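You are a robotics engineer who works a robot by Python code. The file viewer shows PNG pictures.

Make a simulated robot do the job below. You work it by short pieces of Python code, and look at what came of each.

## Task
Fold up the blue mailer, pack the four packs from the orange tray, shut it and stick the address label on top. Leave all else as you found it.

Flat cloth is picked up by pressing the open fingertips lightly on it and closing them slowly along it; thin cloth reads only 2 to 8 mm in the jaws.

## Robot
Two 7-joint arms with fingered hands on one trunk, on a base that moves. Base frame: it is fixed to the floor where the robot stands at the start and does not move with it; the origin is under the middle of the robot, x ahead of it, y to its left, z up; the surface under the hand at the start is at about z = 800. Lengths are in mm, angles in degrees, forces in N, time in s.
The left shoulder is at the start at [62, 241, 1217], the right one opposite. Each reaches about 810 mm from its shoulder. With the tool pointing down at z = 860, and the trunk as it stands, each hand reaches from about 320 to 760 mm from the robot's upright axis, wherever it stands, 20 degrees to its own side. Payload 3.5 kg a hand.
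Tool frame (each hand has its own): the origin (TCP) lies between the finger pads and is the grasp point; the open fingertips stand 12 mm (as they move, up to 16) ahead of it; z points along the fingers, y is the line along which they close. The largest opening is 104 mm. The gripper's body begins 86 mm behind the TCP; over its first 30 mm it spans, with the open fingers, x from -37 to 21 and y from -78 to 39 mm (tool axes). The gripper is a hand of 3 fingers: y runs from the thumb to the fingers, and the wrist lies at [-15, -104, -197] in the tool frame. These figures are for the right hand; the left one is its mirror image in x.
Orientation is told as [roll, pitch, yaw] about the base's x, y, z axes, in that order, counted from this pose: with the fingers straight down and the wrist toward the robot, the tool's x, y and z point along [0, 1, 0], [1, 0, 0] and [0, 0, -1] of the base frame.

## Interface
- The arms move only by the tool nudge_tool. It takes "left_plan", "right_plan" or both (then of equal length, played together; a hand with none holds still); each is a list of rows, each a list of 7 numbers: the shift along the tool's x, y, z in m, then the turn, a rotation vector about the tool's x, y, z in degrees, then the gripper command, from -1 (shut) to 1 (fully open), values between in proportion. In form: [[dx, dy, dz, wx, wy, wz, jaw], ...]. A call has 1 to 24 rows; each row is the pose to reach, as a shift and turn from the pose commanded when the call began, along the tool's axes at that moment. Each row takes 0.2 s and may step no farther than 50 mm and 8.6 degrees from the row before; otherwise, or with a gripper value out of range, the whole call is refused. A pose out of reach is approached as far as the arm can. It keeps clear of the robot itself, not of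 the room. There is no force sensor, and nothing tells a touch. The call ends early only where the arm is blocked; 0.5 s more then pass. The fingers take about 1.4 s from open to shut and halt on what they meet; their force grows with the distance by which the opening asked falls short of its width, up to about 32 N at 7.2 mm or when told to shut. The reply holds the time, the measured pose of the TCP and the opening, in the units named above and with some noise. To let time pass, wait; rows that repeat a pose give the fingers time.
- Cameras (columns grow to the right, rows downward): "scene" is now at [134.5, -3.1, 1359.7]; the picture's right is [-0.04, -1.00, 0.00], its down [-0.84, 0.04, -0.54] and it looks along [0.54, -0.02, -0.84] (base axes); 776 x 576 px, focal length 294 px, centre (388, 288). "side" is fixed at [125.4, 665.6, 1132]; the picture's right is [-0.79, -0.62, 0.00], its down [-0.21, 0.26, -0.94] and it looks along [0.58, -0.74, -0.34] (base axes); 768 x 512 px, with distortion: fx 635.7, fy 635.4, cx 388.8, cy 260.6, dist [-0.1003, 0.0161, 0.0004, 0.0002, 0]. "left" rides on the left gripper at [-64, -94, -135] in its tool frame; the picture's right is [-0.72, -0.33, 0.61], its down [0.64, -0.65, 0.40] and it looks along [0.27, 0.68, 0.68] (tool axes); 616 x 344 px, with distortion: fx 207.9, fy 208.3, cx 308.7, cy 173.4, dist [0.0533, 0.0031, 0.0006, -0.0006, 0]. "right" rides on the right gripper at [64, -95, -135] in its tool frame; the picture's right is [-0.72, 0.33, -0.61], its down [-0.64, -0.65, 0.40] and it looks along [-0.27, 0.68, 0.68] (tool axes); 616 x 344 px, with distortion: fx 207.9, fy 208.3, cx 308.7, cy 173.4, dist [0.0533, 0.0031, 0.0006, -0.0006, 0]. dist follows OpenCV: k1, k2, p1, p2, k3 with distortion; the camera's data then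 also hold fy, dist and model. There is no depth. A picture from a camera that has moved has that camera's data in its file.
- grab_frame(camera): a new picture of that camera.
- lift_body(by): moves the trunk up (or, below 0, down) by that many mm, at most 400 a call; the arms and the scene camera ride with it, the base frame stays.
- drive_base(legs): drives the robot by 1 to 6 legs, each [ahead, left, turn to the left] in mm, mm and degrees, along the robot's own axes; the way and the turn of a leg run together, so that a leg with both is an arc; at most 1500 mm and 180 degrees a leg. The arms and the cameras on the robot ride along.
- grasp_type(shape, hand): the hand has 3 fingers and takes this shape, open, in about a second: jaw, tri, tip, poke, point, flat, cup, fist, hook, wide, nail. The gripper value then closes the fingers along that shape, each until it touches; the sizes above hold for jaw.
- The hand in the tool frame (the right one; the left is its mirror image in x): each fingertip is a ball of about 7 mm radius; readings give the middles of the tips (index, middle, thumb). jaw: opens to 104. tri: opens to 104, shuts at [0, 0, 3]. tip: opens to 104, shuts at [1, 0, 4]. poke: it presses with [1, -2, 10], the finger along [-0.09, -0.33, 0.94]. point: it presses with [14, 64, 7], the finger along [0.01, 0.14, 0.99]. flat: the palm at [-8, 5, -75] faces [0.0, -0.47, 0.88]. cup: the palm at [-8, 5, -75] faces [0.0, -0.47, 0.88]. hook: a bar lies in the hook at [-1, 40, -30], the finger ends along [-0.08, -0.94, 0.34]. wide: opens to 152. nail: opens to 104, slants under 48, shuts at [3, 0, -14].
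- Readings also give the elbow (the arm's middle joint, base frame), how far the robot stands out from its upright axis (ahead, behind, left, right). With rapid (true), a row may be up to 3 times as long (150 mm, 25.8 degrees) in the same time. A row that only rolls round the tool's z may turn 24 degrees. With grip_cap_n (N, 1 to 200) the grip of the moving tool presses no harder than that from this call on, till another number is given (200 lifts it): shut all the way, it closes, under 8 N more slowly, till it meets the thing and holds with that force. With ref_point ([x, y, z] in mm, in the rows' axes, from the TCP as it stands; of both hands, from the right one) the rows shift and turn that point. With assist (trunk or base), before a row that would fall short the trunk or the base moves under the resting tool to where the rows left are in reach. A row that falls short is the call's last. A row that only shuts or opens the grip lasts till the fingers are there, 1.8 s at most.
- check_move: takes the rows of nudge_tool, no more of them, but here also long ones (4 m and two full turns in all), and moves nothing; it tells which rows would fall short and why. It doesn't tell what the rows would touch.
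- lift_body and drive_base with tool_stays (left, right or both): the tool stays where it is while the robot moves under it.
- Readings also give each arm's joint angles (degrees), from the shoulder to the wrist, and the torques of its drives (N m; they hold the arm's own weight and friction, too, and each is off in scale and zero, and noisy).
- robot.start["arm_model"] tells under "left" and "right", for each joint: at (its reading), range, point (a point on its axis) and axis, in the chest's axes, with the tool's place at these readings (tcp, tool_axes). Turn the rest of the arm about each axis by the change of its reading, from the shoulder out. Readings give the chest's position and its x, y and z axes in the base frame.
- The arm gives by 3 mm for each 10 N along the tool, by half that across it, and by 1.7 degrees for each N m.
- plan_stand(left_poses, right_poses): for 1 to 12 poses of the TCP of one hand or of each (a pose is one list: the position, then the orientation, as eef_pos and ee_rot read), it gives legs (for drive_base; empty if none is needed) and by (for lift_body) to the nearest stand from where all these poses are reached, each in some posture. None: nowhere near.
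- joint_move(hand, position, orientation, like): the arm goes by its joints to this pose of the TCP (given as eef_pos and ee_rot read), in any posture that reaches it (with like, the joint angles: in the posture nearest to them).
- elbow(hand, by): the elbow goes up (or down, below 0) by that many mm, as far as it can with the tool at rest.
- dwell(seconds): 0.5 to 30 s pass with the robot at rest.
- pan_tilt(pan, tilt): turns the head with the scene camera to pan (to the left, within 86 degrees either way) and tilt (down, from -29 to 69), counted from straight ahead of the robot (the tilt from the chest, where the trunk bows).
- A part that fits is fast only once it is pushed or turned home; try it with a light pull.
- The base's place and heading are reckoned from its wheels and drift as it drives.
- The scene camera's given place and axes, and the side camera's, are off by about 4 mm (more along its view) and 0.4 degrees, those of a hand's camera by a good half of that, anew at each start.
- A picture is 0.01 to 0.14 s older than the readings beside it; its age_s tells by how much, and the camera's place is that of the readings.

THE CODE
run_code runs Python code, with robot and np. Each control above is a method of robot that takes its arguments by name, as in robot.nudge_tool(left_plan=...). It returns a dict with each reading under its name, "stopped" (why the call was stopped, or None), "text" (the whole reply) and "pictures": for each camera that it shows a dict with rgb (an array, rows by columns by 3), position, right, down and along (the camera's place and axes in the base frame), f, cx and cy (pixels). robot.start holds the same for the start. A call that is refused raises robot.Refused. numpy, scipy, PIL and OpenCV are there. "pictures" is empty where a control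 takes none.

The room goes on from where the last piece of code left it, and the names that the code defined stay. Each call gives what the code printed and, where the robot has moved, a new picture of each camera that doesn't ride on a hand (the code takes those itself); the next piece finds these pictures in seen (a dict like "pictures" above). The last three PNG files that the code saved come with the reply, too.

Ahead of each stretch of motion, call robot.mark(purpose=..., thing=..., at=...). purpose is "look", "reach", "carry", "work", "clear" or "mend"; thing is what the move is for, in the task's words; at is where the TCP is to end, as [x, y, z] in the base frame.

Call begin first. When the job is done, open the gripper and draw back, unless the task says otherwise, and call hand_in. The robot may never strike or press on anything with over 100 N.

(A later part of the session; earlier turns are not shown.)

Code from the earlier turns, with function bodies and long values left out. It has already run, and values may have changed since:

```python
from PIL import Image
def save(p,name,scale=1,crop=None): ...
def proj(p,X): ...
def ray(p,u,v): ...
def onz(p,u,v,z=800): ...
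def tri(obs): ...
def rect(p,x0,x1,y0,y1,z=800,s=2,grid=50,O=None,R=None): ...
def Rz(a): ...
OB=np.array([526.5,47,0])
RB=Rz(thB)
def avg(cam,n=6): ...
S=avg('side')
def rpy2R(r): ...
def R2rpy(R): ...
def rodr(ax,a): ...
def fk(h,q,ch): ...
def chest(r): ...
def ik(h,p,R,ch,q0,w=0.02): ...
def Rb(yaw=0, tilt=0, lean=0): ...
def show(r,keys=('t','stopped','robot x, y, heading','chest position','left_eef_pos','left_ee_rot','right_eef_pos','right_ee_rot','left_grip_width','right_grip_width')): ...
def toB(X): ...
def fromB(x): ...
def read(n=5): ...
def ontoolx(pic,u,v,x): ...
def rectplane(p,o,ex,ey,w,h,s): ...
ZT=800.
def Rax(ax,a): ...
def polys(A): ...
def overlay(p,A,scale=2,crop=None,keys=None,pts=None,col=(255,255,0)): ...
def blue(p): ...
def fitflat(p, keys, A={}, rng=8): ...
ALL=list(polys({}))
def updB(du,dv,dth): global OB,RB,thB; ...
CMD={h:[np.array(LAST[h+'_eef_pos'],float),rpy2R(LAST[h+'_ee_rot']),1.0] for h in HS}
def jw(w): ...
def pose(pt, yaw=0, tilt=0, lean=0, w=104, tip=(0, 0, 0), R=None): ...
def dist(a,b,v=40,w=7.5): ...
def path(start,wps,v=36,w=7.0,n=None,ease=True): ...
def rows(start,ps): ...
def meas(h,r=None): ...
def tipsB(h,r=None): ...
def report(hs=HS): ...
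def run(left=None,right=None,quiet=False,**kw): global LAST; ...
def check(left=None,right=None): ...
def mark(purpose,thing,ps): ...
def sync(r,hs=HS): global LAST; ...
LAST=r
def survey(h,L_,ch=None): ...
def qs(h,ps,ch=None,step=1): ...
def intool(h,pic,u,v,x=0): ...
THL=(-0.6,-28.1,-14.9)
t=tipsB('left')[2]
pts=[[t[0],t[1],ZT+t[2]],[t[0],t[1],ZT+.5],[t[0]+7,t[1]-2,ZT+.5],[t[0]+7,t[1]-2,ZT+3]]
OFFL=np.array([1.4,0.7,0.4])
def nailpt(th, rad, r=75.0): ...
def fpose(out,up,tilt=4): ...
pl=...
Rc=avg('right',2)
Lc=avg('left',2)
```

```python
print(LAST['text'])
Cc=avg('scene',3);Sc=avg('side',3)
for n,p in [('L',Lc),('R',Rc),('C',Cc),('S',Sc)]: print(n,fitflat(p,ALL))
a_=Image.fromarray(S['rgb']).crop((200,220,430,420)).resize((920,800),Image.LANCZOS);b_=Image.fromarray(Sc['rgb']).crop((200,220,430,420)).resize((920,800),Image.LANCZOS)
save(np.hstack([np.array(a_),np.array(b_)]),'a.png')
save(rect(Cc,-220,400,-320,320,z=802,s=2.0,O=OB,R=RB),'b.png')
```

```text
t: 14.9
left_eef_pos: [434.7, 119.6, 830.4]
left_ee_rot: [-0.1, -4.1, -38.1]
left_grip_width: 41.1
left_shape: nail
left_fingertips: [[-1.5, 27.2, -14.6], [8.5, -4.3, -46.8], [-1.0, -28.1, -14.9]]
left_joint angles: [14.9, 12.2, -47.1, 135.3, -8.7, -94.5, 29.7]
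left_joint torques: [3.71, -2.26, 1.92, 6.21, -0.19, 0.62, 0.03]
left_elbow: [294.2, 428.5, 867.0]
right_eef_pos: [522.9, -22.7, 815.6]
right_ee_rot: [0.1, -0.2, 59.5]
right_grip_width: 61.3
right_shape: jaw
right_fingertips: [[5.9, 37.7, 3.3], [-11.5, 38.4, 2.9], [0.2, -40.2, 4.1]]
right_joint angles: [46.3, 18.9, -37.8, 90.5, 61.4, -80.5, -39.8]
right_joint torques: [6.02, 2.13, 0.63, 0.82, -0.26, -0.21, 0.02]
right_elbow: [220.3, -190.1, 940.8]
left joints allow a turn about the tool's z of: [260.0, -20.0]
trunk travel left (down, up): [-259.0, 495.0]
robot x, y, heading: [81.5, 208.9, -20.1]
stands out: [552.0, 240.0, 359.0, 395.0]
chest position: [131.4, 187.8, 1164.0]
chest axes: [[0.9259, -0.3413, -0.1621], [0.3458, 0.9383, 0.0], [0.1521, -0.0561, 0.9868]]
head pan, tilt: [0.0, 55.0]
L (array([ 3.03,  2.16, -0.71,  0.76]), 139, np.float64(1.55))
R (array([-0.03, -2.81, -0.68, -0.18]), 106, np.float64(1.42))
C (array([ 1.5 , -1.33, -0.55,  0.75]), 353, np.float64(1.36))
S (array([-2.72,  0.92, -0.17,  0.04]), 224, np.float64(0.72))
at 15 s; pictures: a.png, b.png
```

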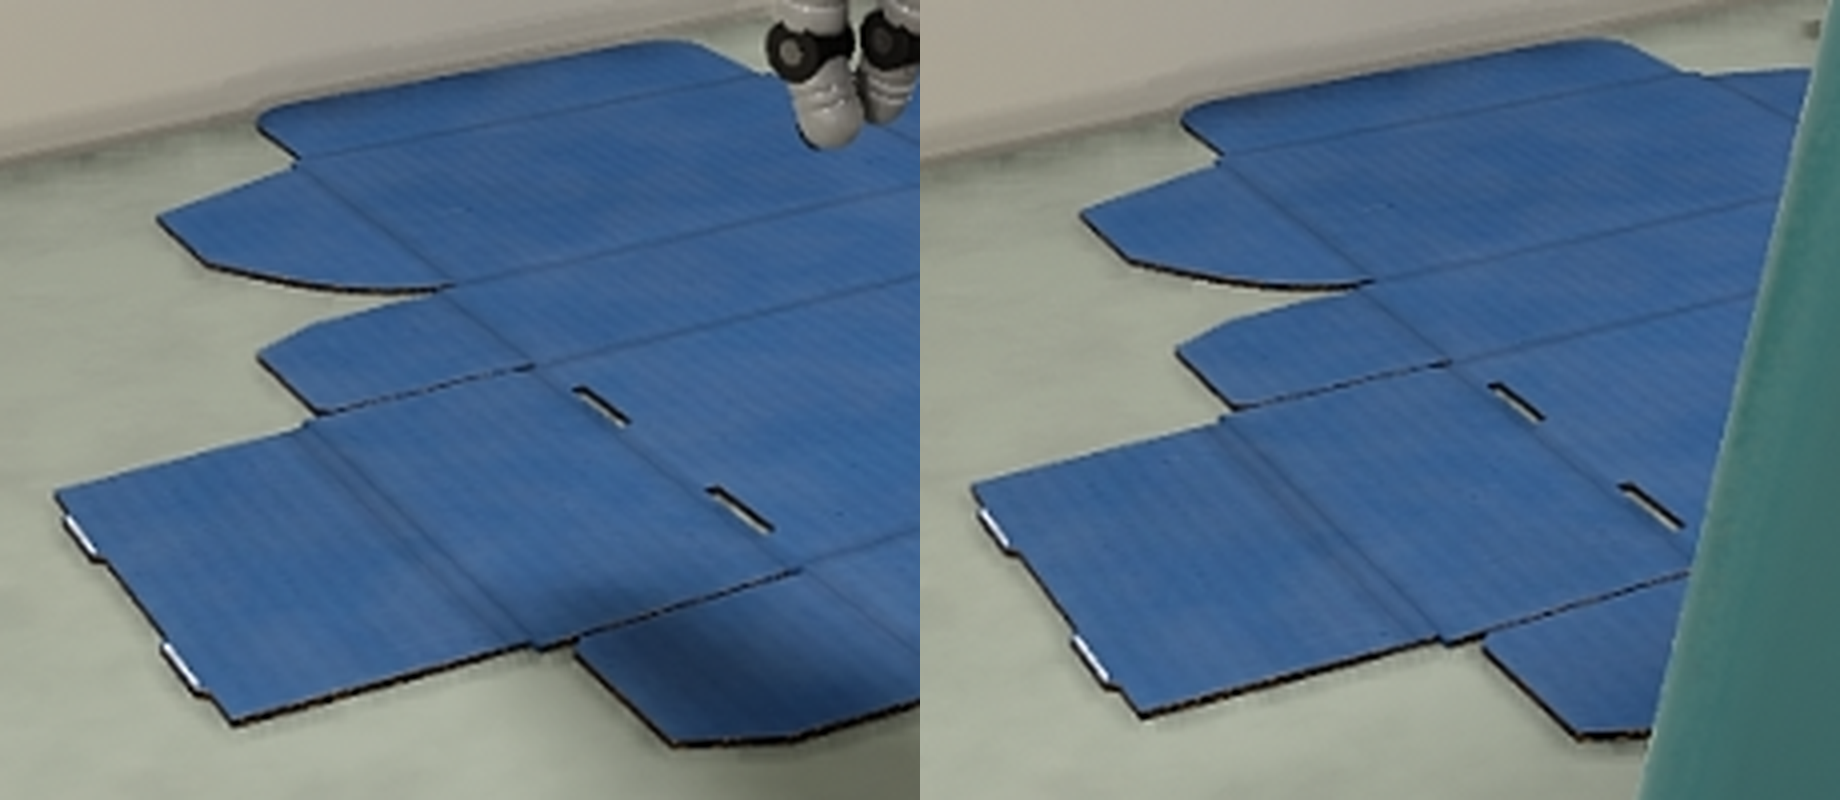

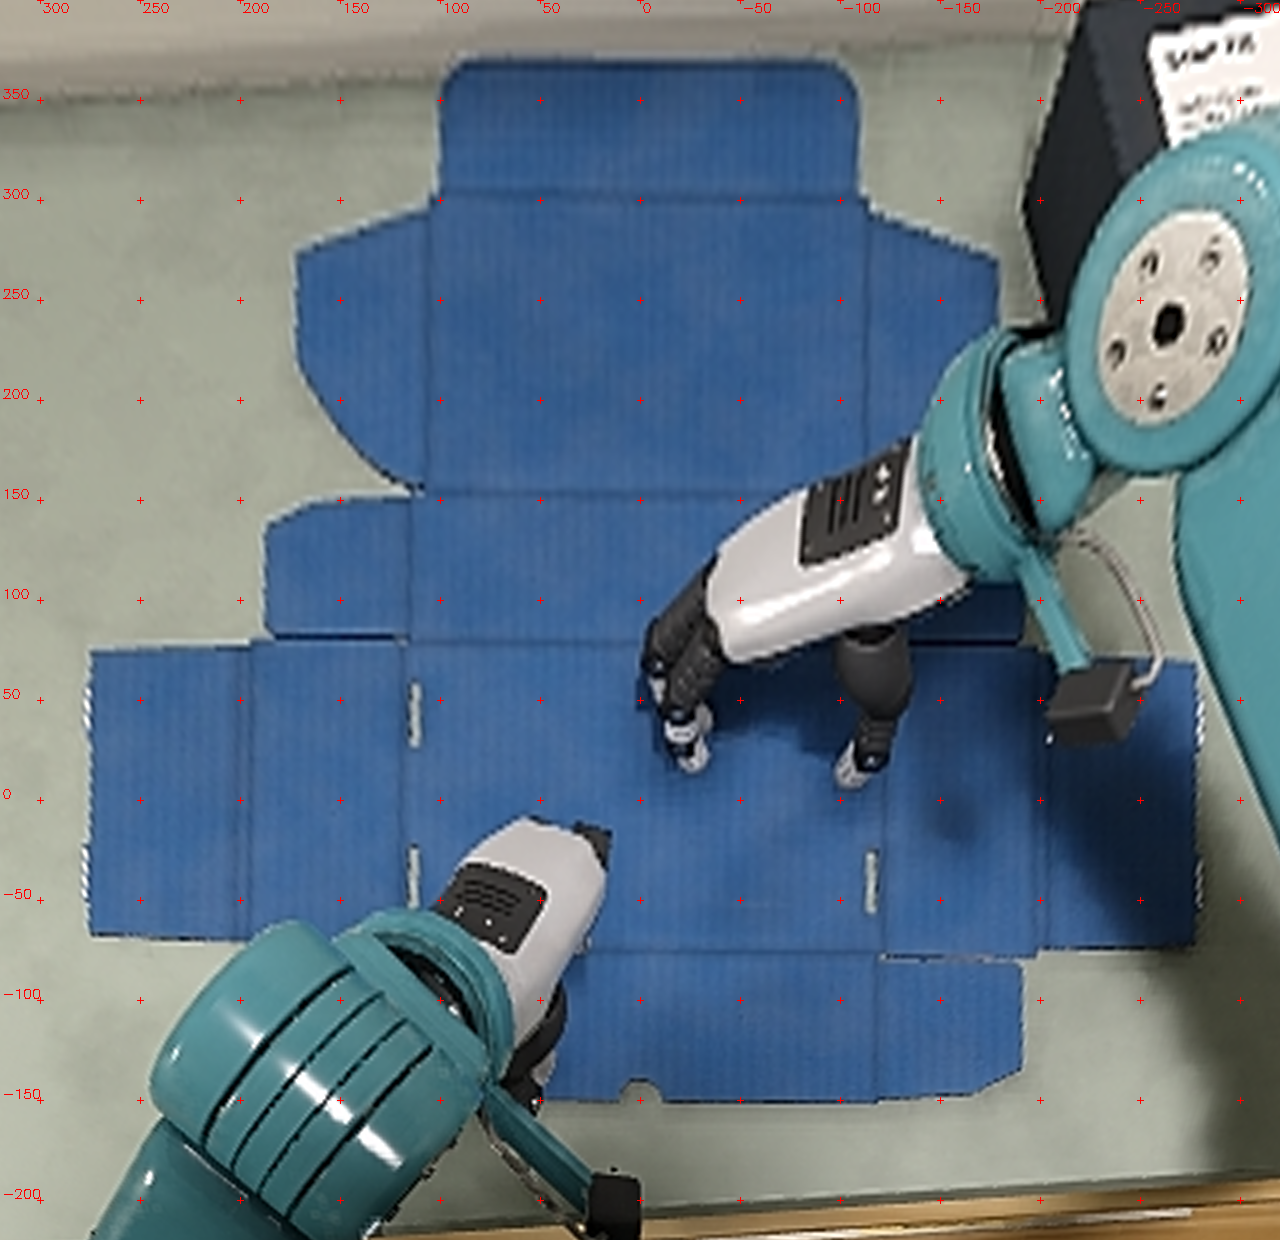

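```python
updB(1.7,0.4,-0.6)
OFFL=np.array([2.0,1.2,0.3])
def fp(u,up,tilt=7,w=44,v=45,yaw=-14): return pose(np.array([u,v,up])-OFFL,yaw,tilt,w=w,tip=THL+np.array([0,-(w-40)/2,0]))
pl=path(CMD['left'],[fp(-158,22),fp(-163,10)],n=3)+[fp(-162.5,5),fp(-159.5,4.7),fp(-157,4.7),fp(-155,4.7)]
mark('mend','front wall of the blue mailer',pl)
check(pl)
run(pl); print(LAST['left_fingertips'],LAST['left_joint torques'])
Rc=avg('right',4);Lc=avg('left',3)
t=tipsB('left')[2]
pts=[[t[0],t[1],ZT+t[2]],[t[0],t[1],ZT+.5],[t[0]+7,t[1]-2,ZT+.5],[t[0]+7,t[1]-2,ZT+3]]
save(overlay(Rc,{},14,(120,0,220,70),pts=pts,keys=['f']),'a.png')
save(overlay(Lc,{},8,(260,170,400,300),pts=tipsB('left')+[0,0,ZT],keys=['f']),'b.png')
print(fitflat(Lc,ALL))
```

```text
B [530.   44.9   0. ] -20.83
left 7 ['every row is in reach']
["left joints allow a turn about the tool's z of: [300.0, -10.0]"]
t 16.6
left tcp [-125.9   37.3   -2.1] err [0.2 0.6 4.6] rot [-0.4  0.1 -0.1] w 44.3 tips [[-100.1, 30.1, 15.1], [-133.4, 48.3, 43.8], [-157.5, 44.7, 9.0]] q [8.0, 15.0, -50.0, 133.0, -17.0, -85.0, 35.0]
right tcp [ 17.2 -65.8  15.6] err [3.2 0.5 8.1] rot [ 0.2 -0.  -0.3] w 61.3 tips [[17.7, -27.6, 12.4], [35.0, -29.8, 12.8], [10.3, -105.3, 11.4]] q [46.0, 19.0, -38.0, 90.0, 61.0, -80.0, -40.0]
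[[-0.8, 28.7, -13.8], [8.5, -4.3, -46.8], [-0.6, -30.9, -15.0]] [2.31, -0.63, 2.16, 2.06, -0.51, 0.14, -0.06]
(array([ 4.44, -0.01, -0.07,  1.67]), 130, np.float64(2.06))
at 17 s; pictures: scene, side, a.png, b.png
```

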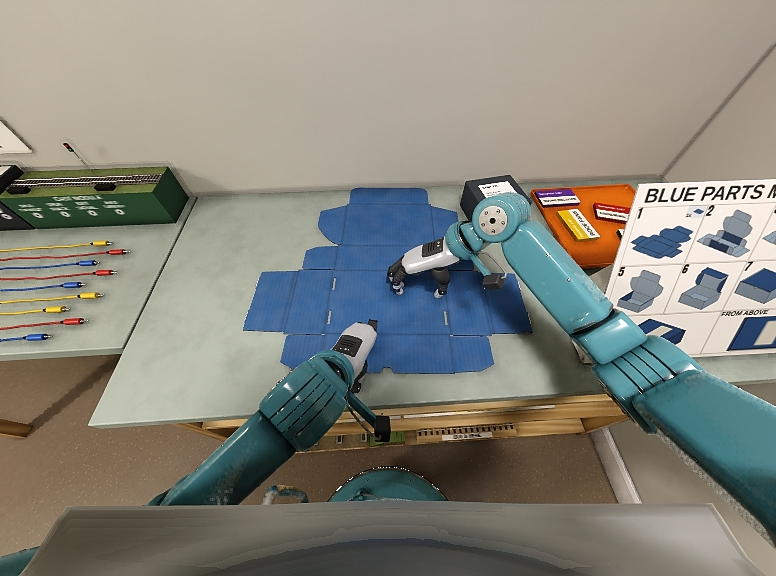

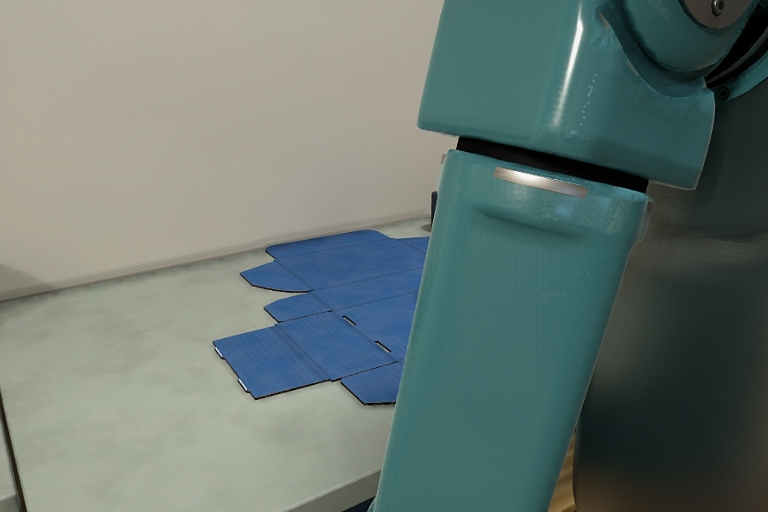

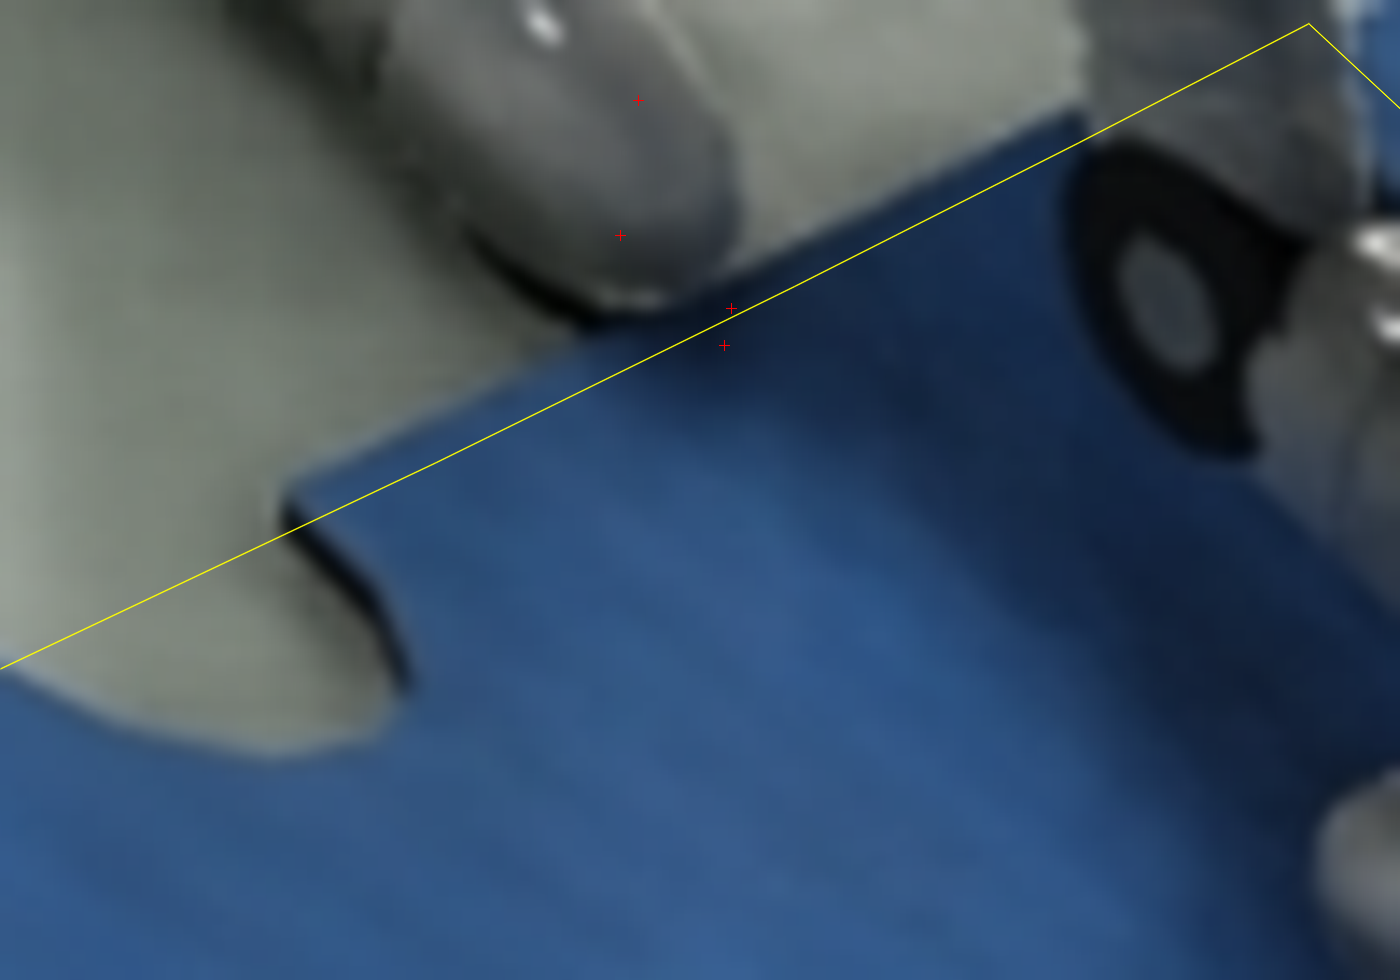

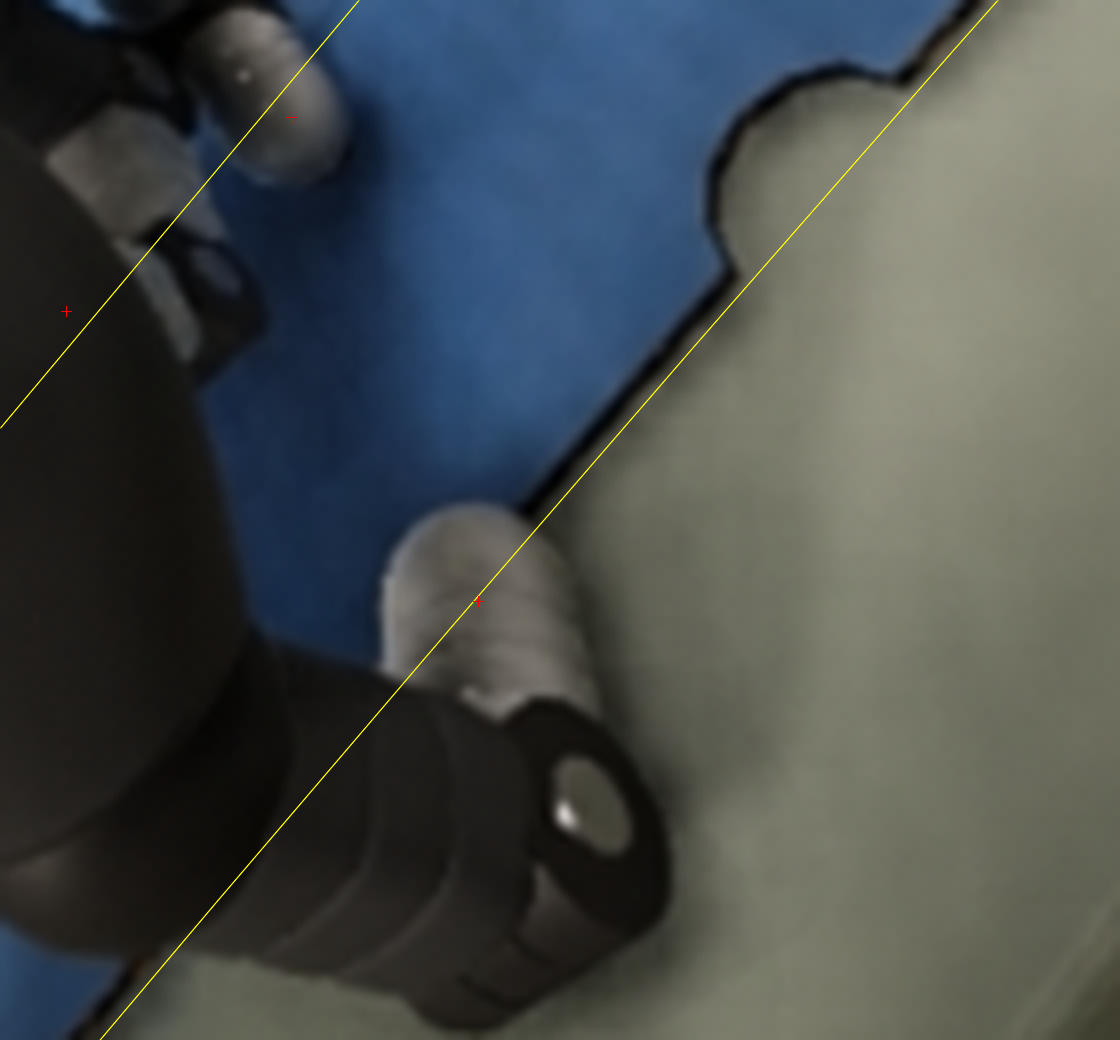

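```python
pl=[fp(-153.5,7.2),fp(-151.5,7.5)]
run(pl); print(LAST['left_fingertips'],LAST['left_joint torques'])
Rc=avg('right',4);Lc=avg('left',3)
im1=overlay(Rc,{},12,(120,0,220,60),keys=['x']);il1=overlay(Lc,{},6,(260,170,400,300),keys=['f'])
pl=[fp(-151.2,10),fp(-151,13),fp(-150.6,17)]
run(pl); print(LAST['left_fingertips'],LAST['left_joint torques'])
Rc=avg('right',4);Lc=avg('left',3)
save(np.vstack([im1,overlay(Rc,{},12,(120,0,220,60),keys=['x'])]),'a.png')
save(np.hstack([il1,overlay(Lc,{},6,(260,170,400,300),keys=['f'])]),'b.png')
```

```text
["left joints allow a turn about the tool's z of: [290.0, -20.0]"]
t 17.5
left tcp [-122.4   37.3   -1.8] err [0.2 0.6 2.1] rot [-0.4 -0.  -0.1] w 45.1 tips [[-96.6, 30.2, 15.4], [-130.0, 48.3, 44.0], [-154.1, 44.9, 9.0]] q [9.0, 15.0, -50.0, 132.0, -16.0, -85.0, 35.0]
right tcp [ 17.2 -65.7  15.6] err [3.2 0.6 8.1] rot [ 0.2 -0.  -0.3] w 61.8 tips [[17.9, -27.1, 11.4], [35.0, -29.7, 12.8], [10.6, -104.9, 12.3]] q [46.0, 19.0, -38.0, 90.0, 61.0, -80.0, -40.0]
[[-0.8, 28.7, -13.8], [8.5, -4.3, -46.8], [-0.5, -31.0, -14.7]] [3.14, -0.42, 3.22, 4.04, -1.33, 1.05, 0.04]
["left joints allow a turn about the tool's z of: [290.0, -10.0]"]
t 18.6
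left tcp [-122.7   36.9    4.6] err [-1.   0.2 -1. ] rot [-0.2 -0.1 -0.1] w 44.6 tips [[-97.0, 29.7, 21.9], [-130.5, 47.8, 50.5], [-154.4, 44.0, 15.1]] q [9.0, 14.0, -49.0, 133.0, -16.0, -86.0, 34.0]
right tcp [ 17.2 -65.7  15.6] err [3.2 0.6 8.1] rot [ 0.2 -0.  -0.3] w 61.9 tips [[17.9, -27.1, 11.4], [35.0, -29.7, 12.8], [10.6, -104.9, 12.3]] q [46.0, 19.0, -38.0, 90.0, 61.0, -80.0, -40.0]
[[-0.8, 28.7, -13.8], [8.5, -4.3, -46.8], [-0.9, -30.9, -14.5]] [5.33, -2.97, 3.95, 7.32, -2.01, 1.97, 0.09]
at 19 s; pictures: scene, side, a.png, b.png
```

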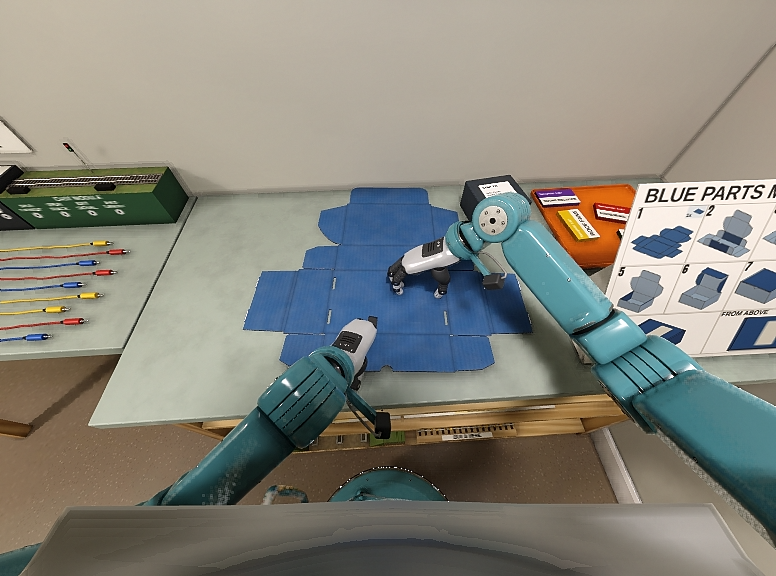

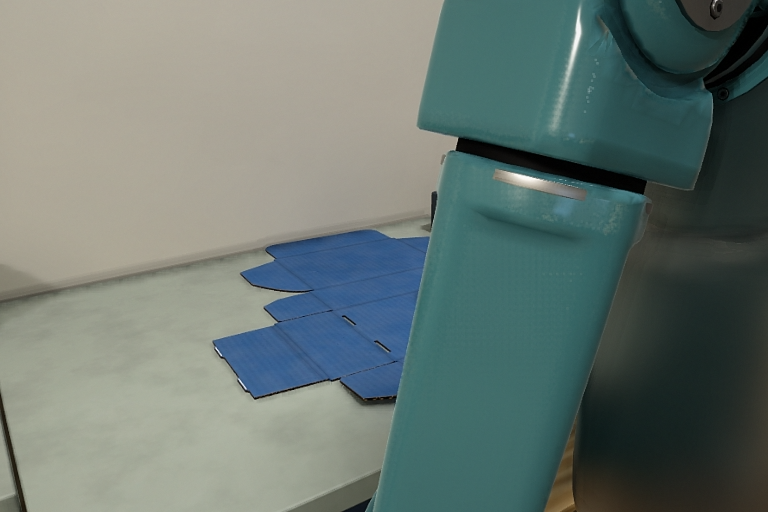

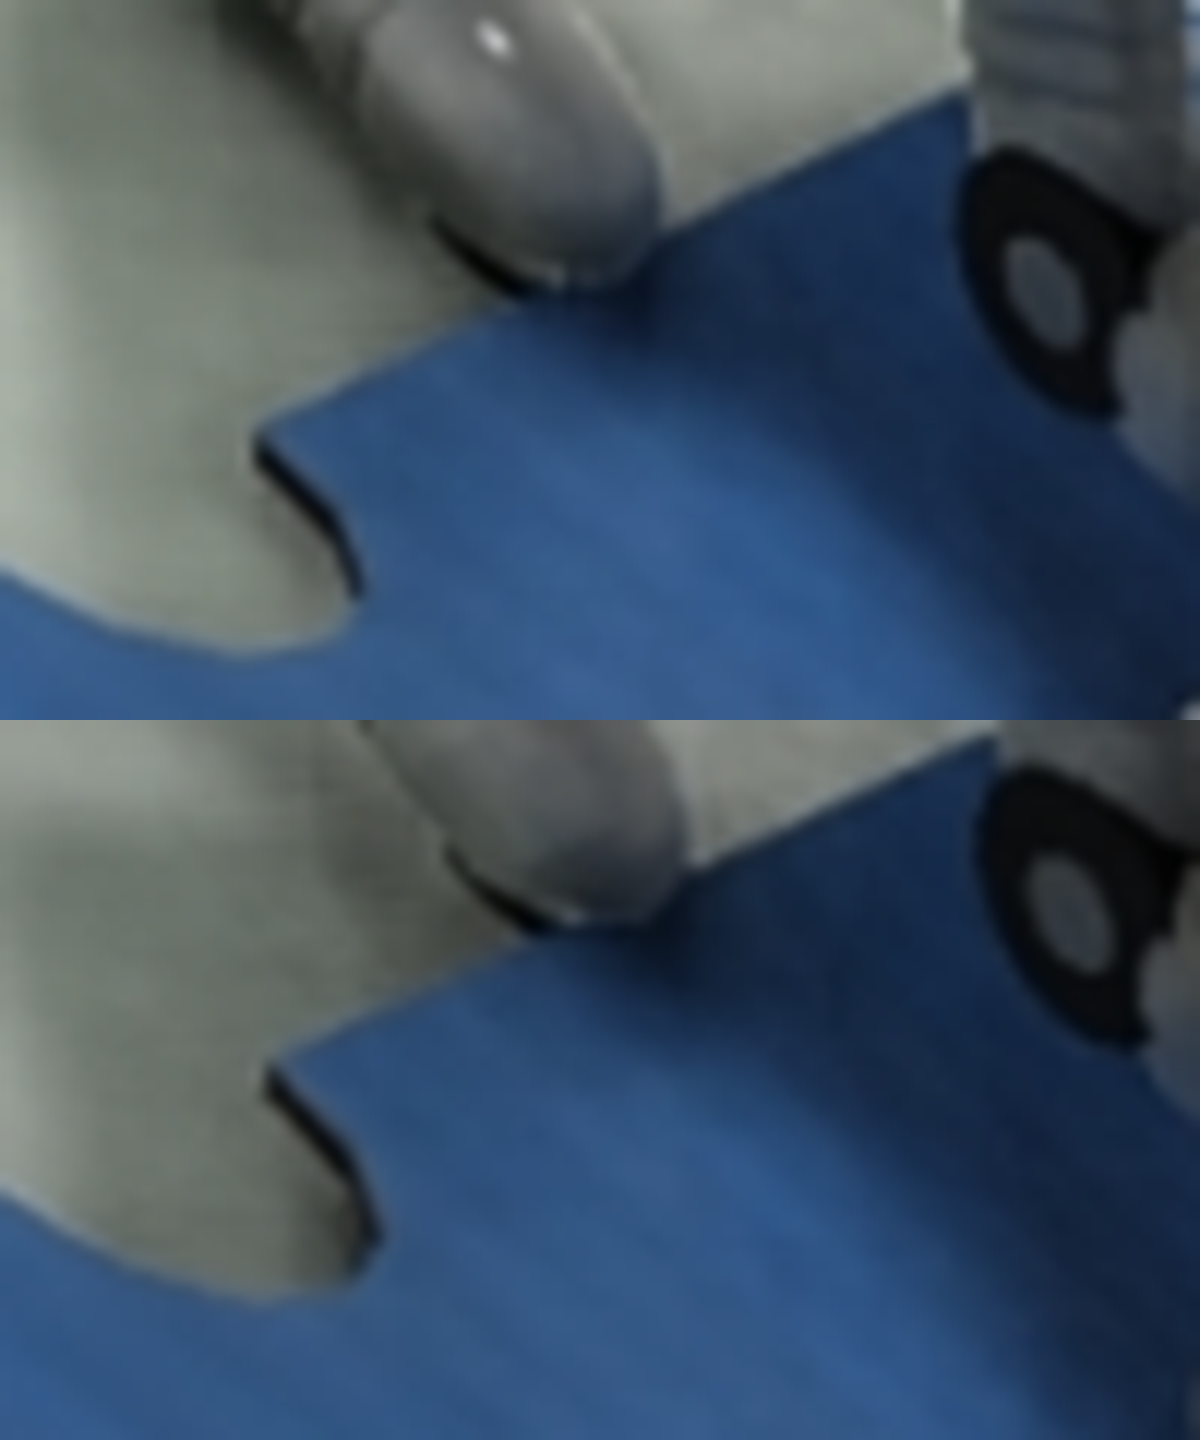

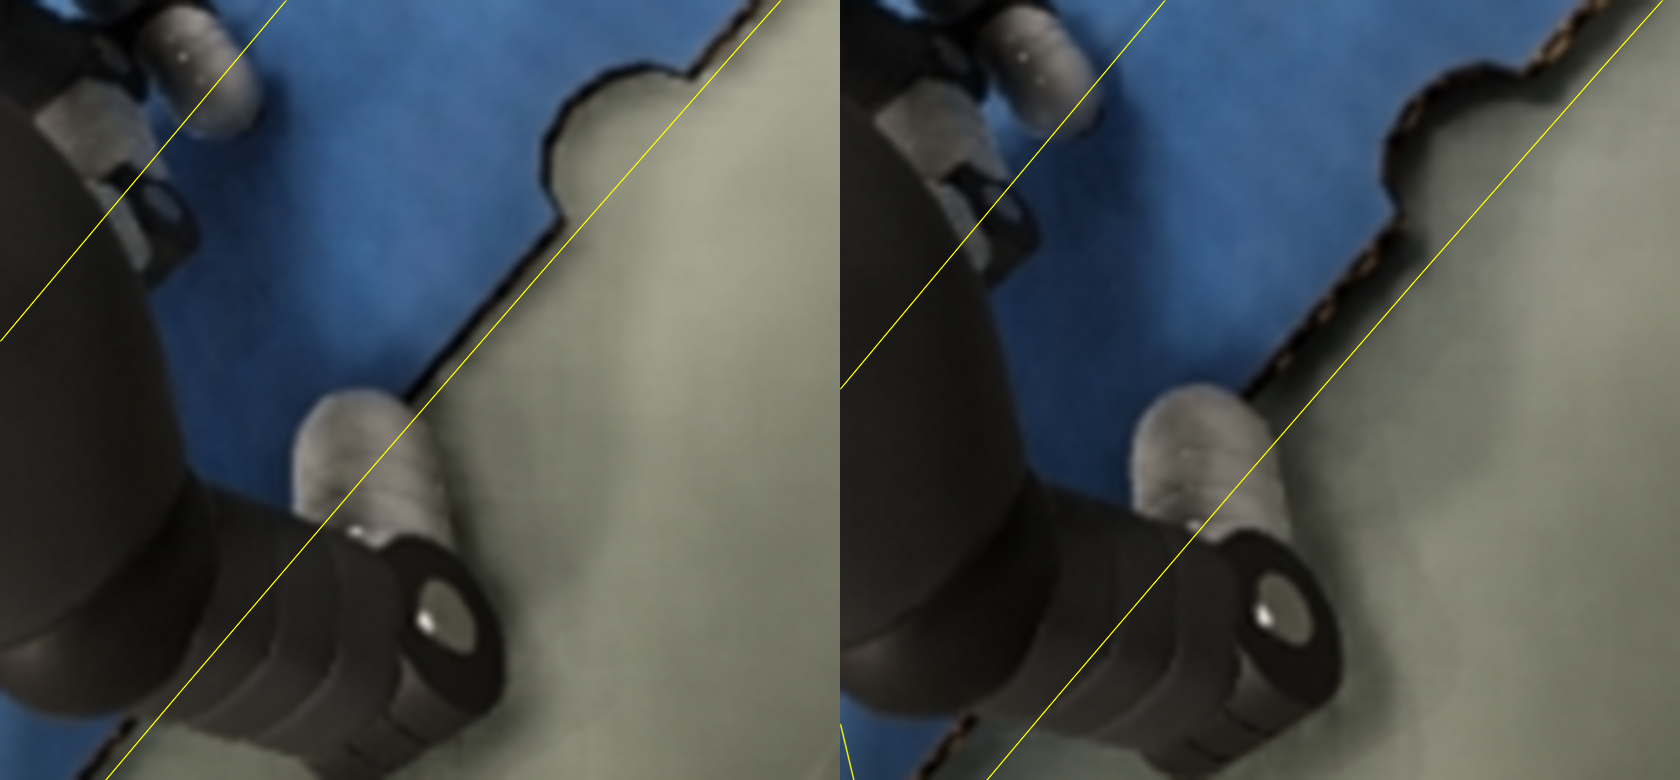

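```python
def hook(th,rad): t=np.radians(th);return (-72.5-rad*np.cos(t)-6.9, 3.7+rad*np.sin(t)+5.5)
def face(th,r,off=9.): t=np.radians(th);return (-72.5-r*np.cos(t)-off*np.sin(t), 3.7+r*np.sin(t)-off*np.cos(t))
pl=[fp(*hook(t,r)) for t,r in [(9,71.2),(14,71.2),(21,71.2),(29,71.2),(38,71),(47,70.6),(56,70.2),(65,69.6)]]
mark('work','front wall of the blue mailer',pl)
run(pl); print(LAST['left_joint torques'])
Rc=avg('right',2);Lc=avg('left',2)
save(overlay(Rc,{'f':65},2.3,keys=['f','floor','fl','fr']),'a.png')
save(overlay(Lc,{'f':65},4,(220,80,520,320),keys=['f','floor']),'b.png')
```

```text
["left joints allow a turn about the tool's z of: [260.0, -40.0]"]
t 20.7
left tcp [-80.7  36.7  62.4] err [-0.8 -0.   1.5] rot [-0.3 -0.2  0.1] w 44.2 tips [[-55.0, 29.6, 79.7], [-88.6, 47.6, 108.2], [-109.6, 43.9, 74.8]] q [24.0, 12.0, -47.0, 134.0, -6.0, -98.0, 35.0]
right tcp [ 17.2 -65.8  15.6] err [3.2 0.5 8.1] rot [ 0.2 -0.  -0.3] w 61.8 tips [[17.9, -27.2, 11.4], [35.0, -29.8, 12.8], [10.6, -105.0, 12.3]] q [46.0, 19.0, -38.0, 90.0, 61.0, -80.0, -40.0]
[5.56, -1.7, 3.74, 3.24, -1.35, 0.85, -0.01]
at 21 s; pictures: scene, side, a.png, b.png
```

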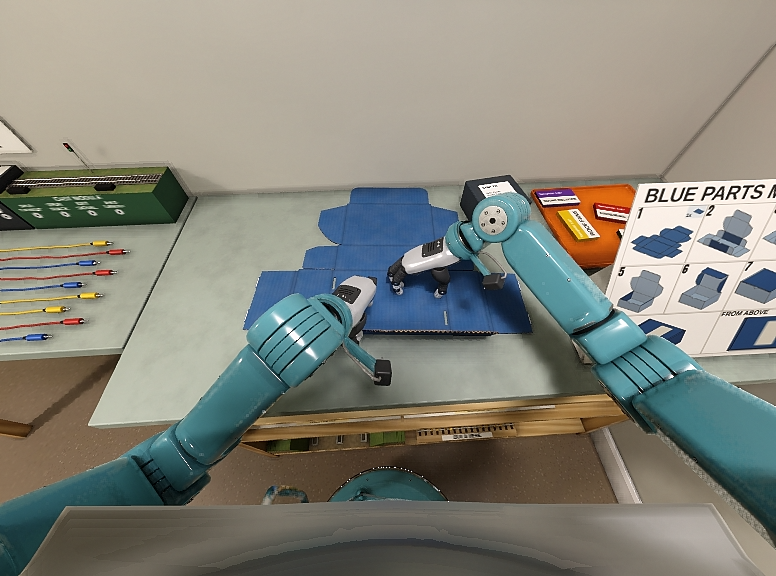

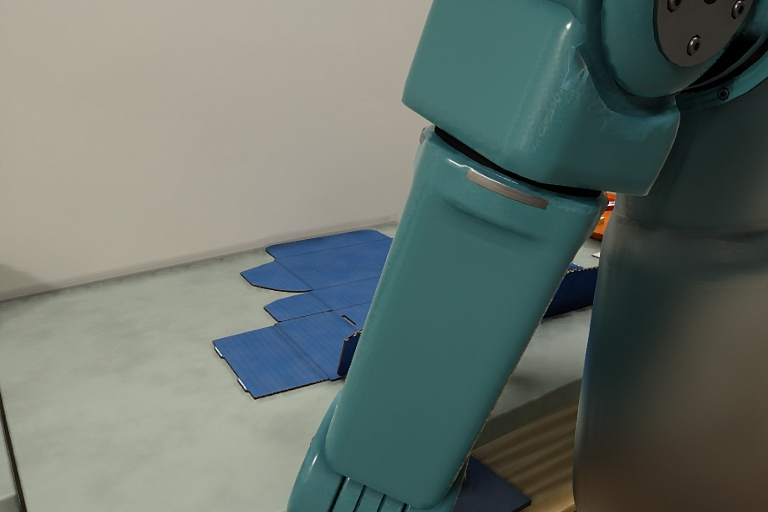

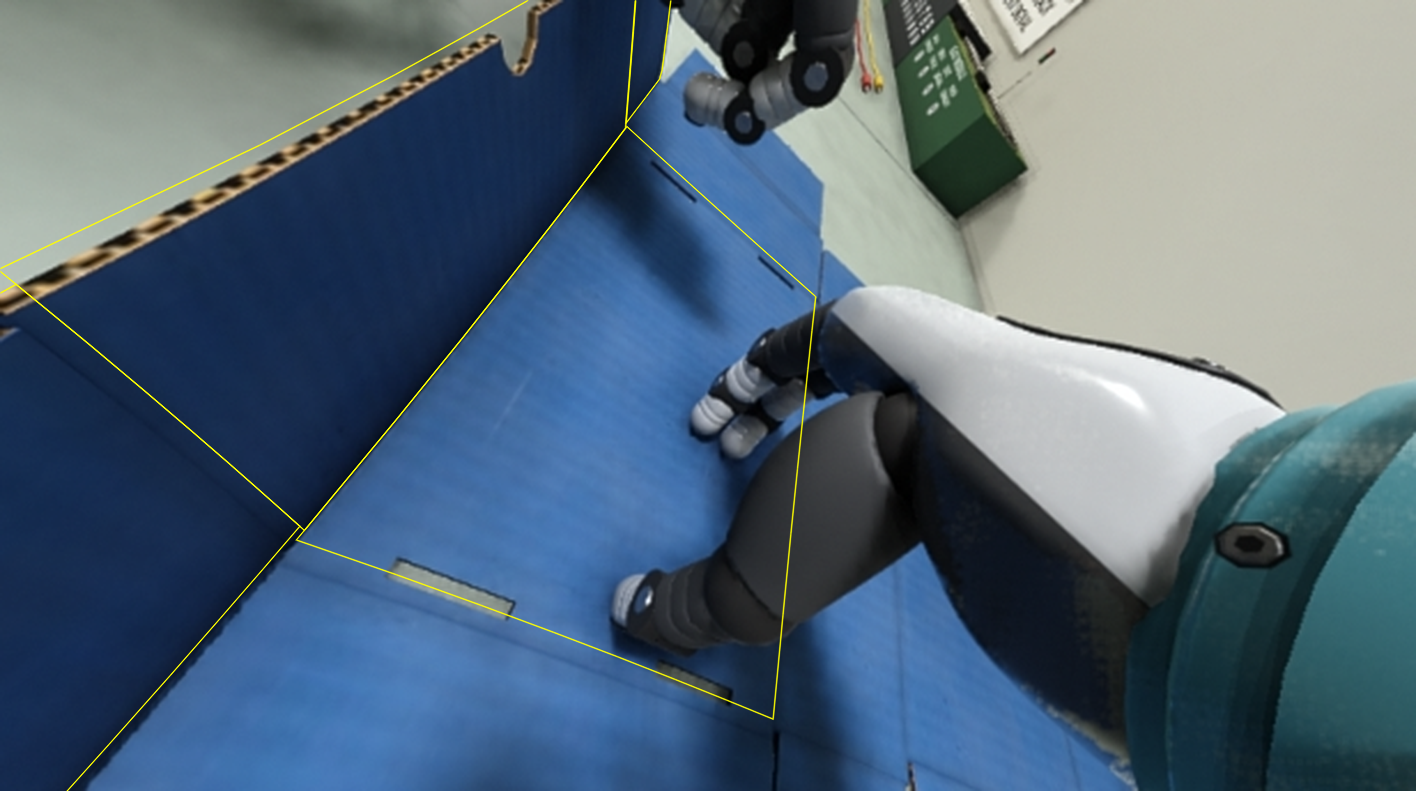

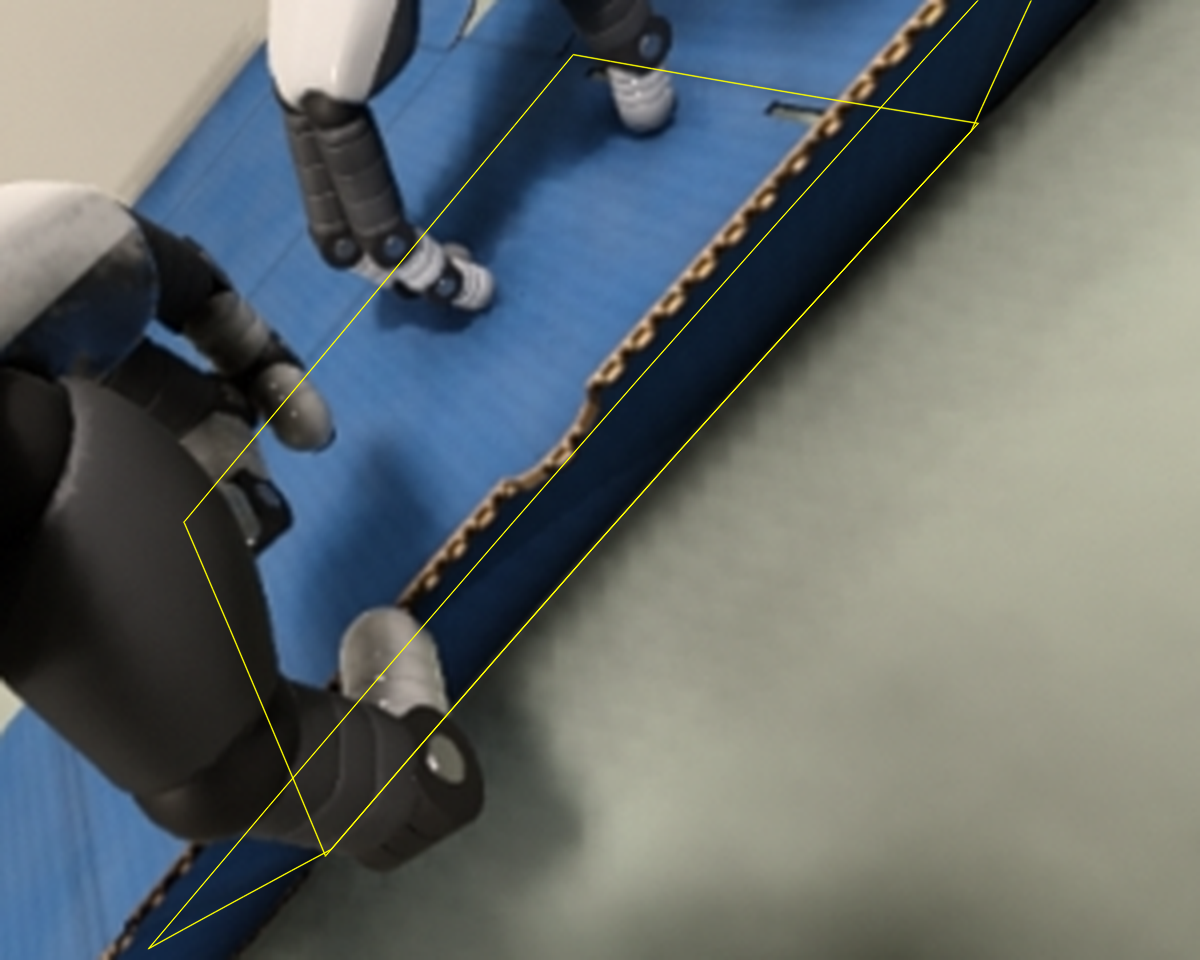

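```python
pl=[fp(*hook(t,r)) for t,r in [(72,69.4),(81,69.2)]]+[fp(*face(t,r,o)) for t,r,o in [(90,74,8),(98,72,9),(106,70,10),(112,69,10),(112,69,10)]]
pl+=[fp(-63,76),fp(-80,80),fp(-95,84),fp(-102,92)]
run(pl); print(LAST['left_joint torques'])
Rc=avg('right',2);Lc=avg('left',2);Cc=avg('scene',2)
save(overlay(Rc,{'f':90},2.3,keys=['f','floor','fl','fr']),'a.png')
save(overlay(Lc,{'f':90},4,(220,80,520,320),keys=['f','floor']),'b.png')
save(overlay(Cc,{'f':90},5,(240,240,540,400),keys=['f','floor','fl','fr']),'c.png')
```

```text
["left joints allow a turn about the tool's z of: [250.0, -30.0]"]
t 23.9
left tcp [-70.7  36.5  80. ] err [ 2.4 -0.2 -0.6] rot [-0.3 -0.3  0. ] w 44.2 tips [[-45.0, 29.3, 97.4], [-78.6, 47.4, 125.8], [-101.7, 43.1, 90.4]] q [29.0, 13.0, -48.0, 134.0, -2.0, -101.0, 37.0]
right tcp [ 17.3 -65.6  15.6] err [3.3 0.6 8.1] rot [ 0.2  0.1 -0.3] w 61.9 tips [[17.9, -27.1, 11.4], [35.1, -29.7, 12.8], [10.7, -104.9, 12.3]] q [46.0, 19.0, -38.0, 90.0, 61.0, -80.0, -40.0]
[5.91, -3.33, 2.65, 4.74, -0.57, 0.75, 0.05]
at 24 s; pictures: scene, side, a.png, b.png, c.png
```

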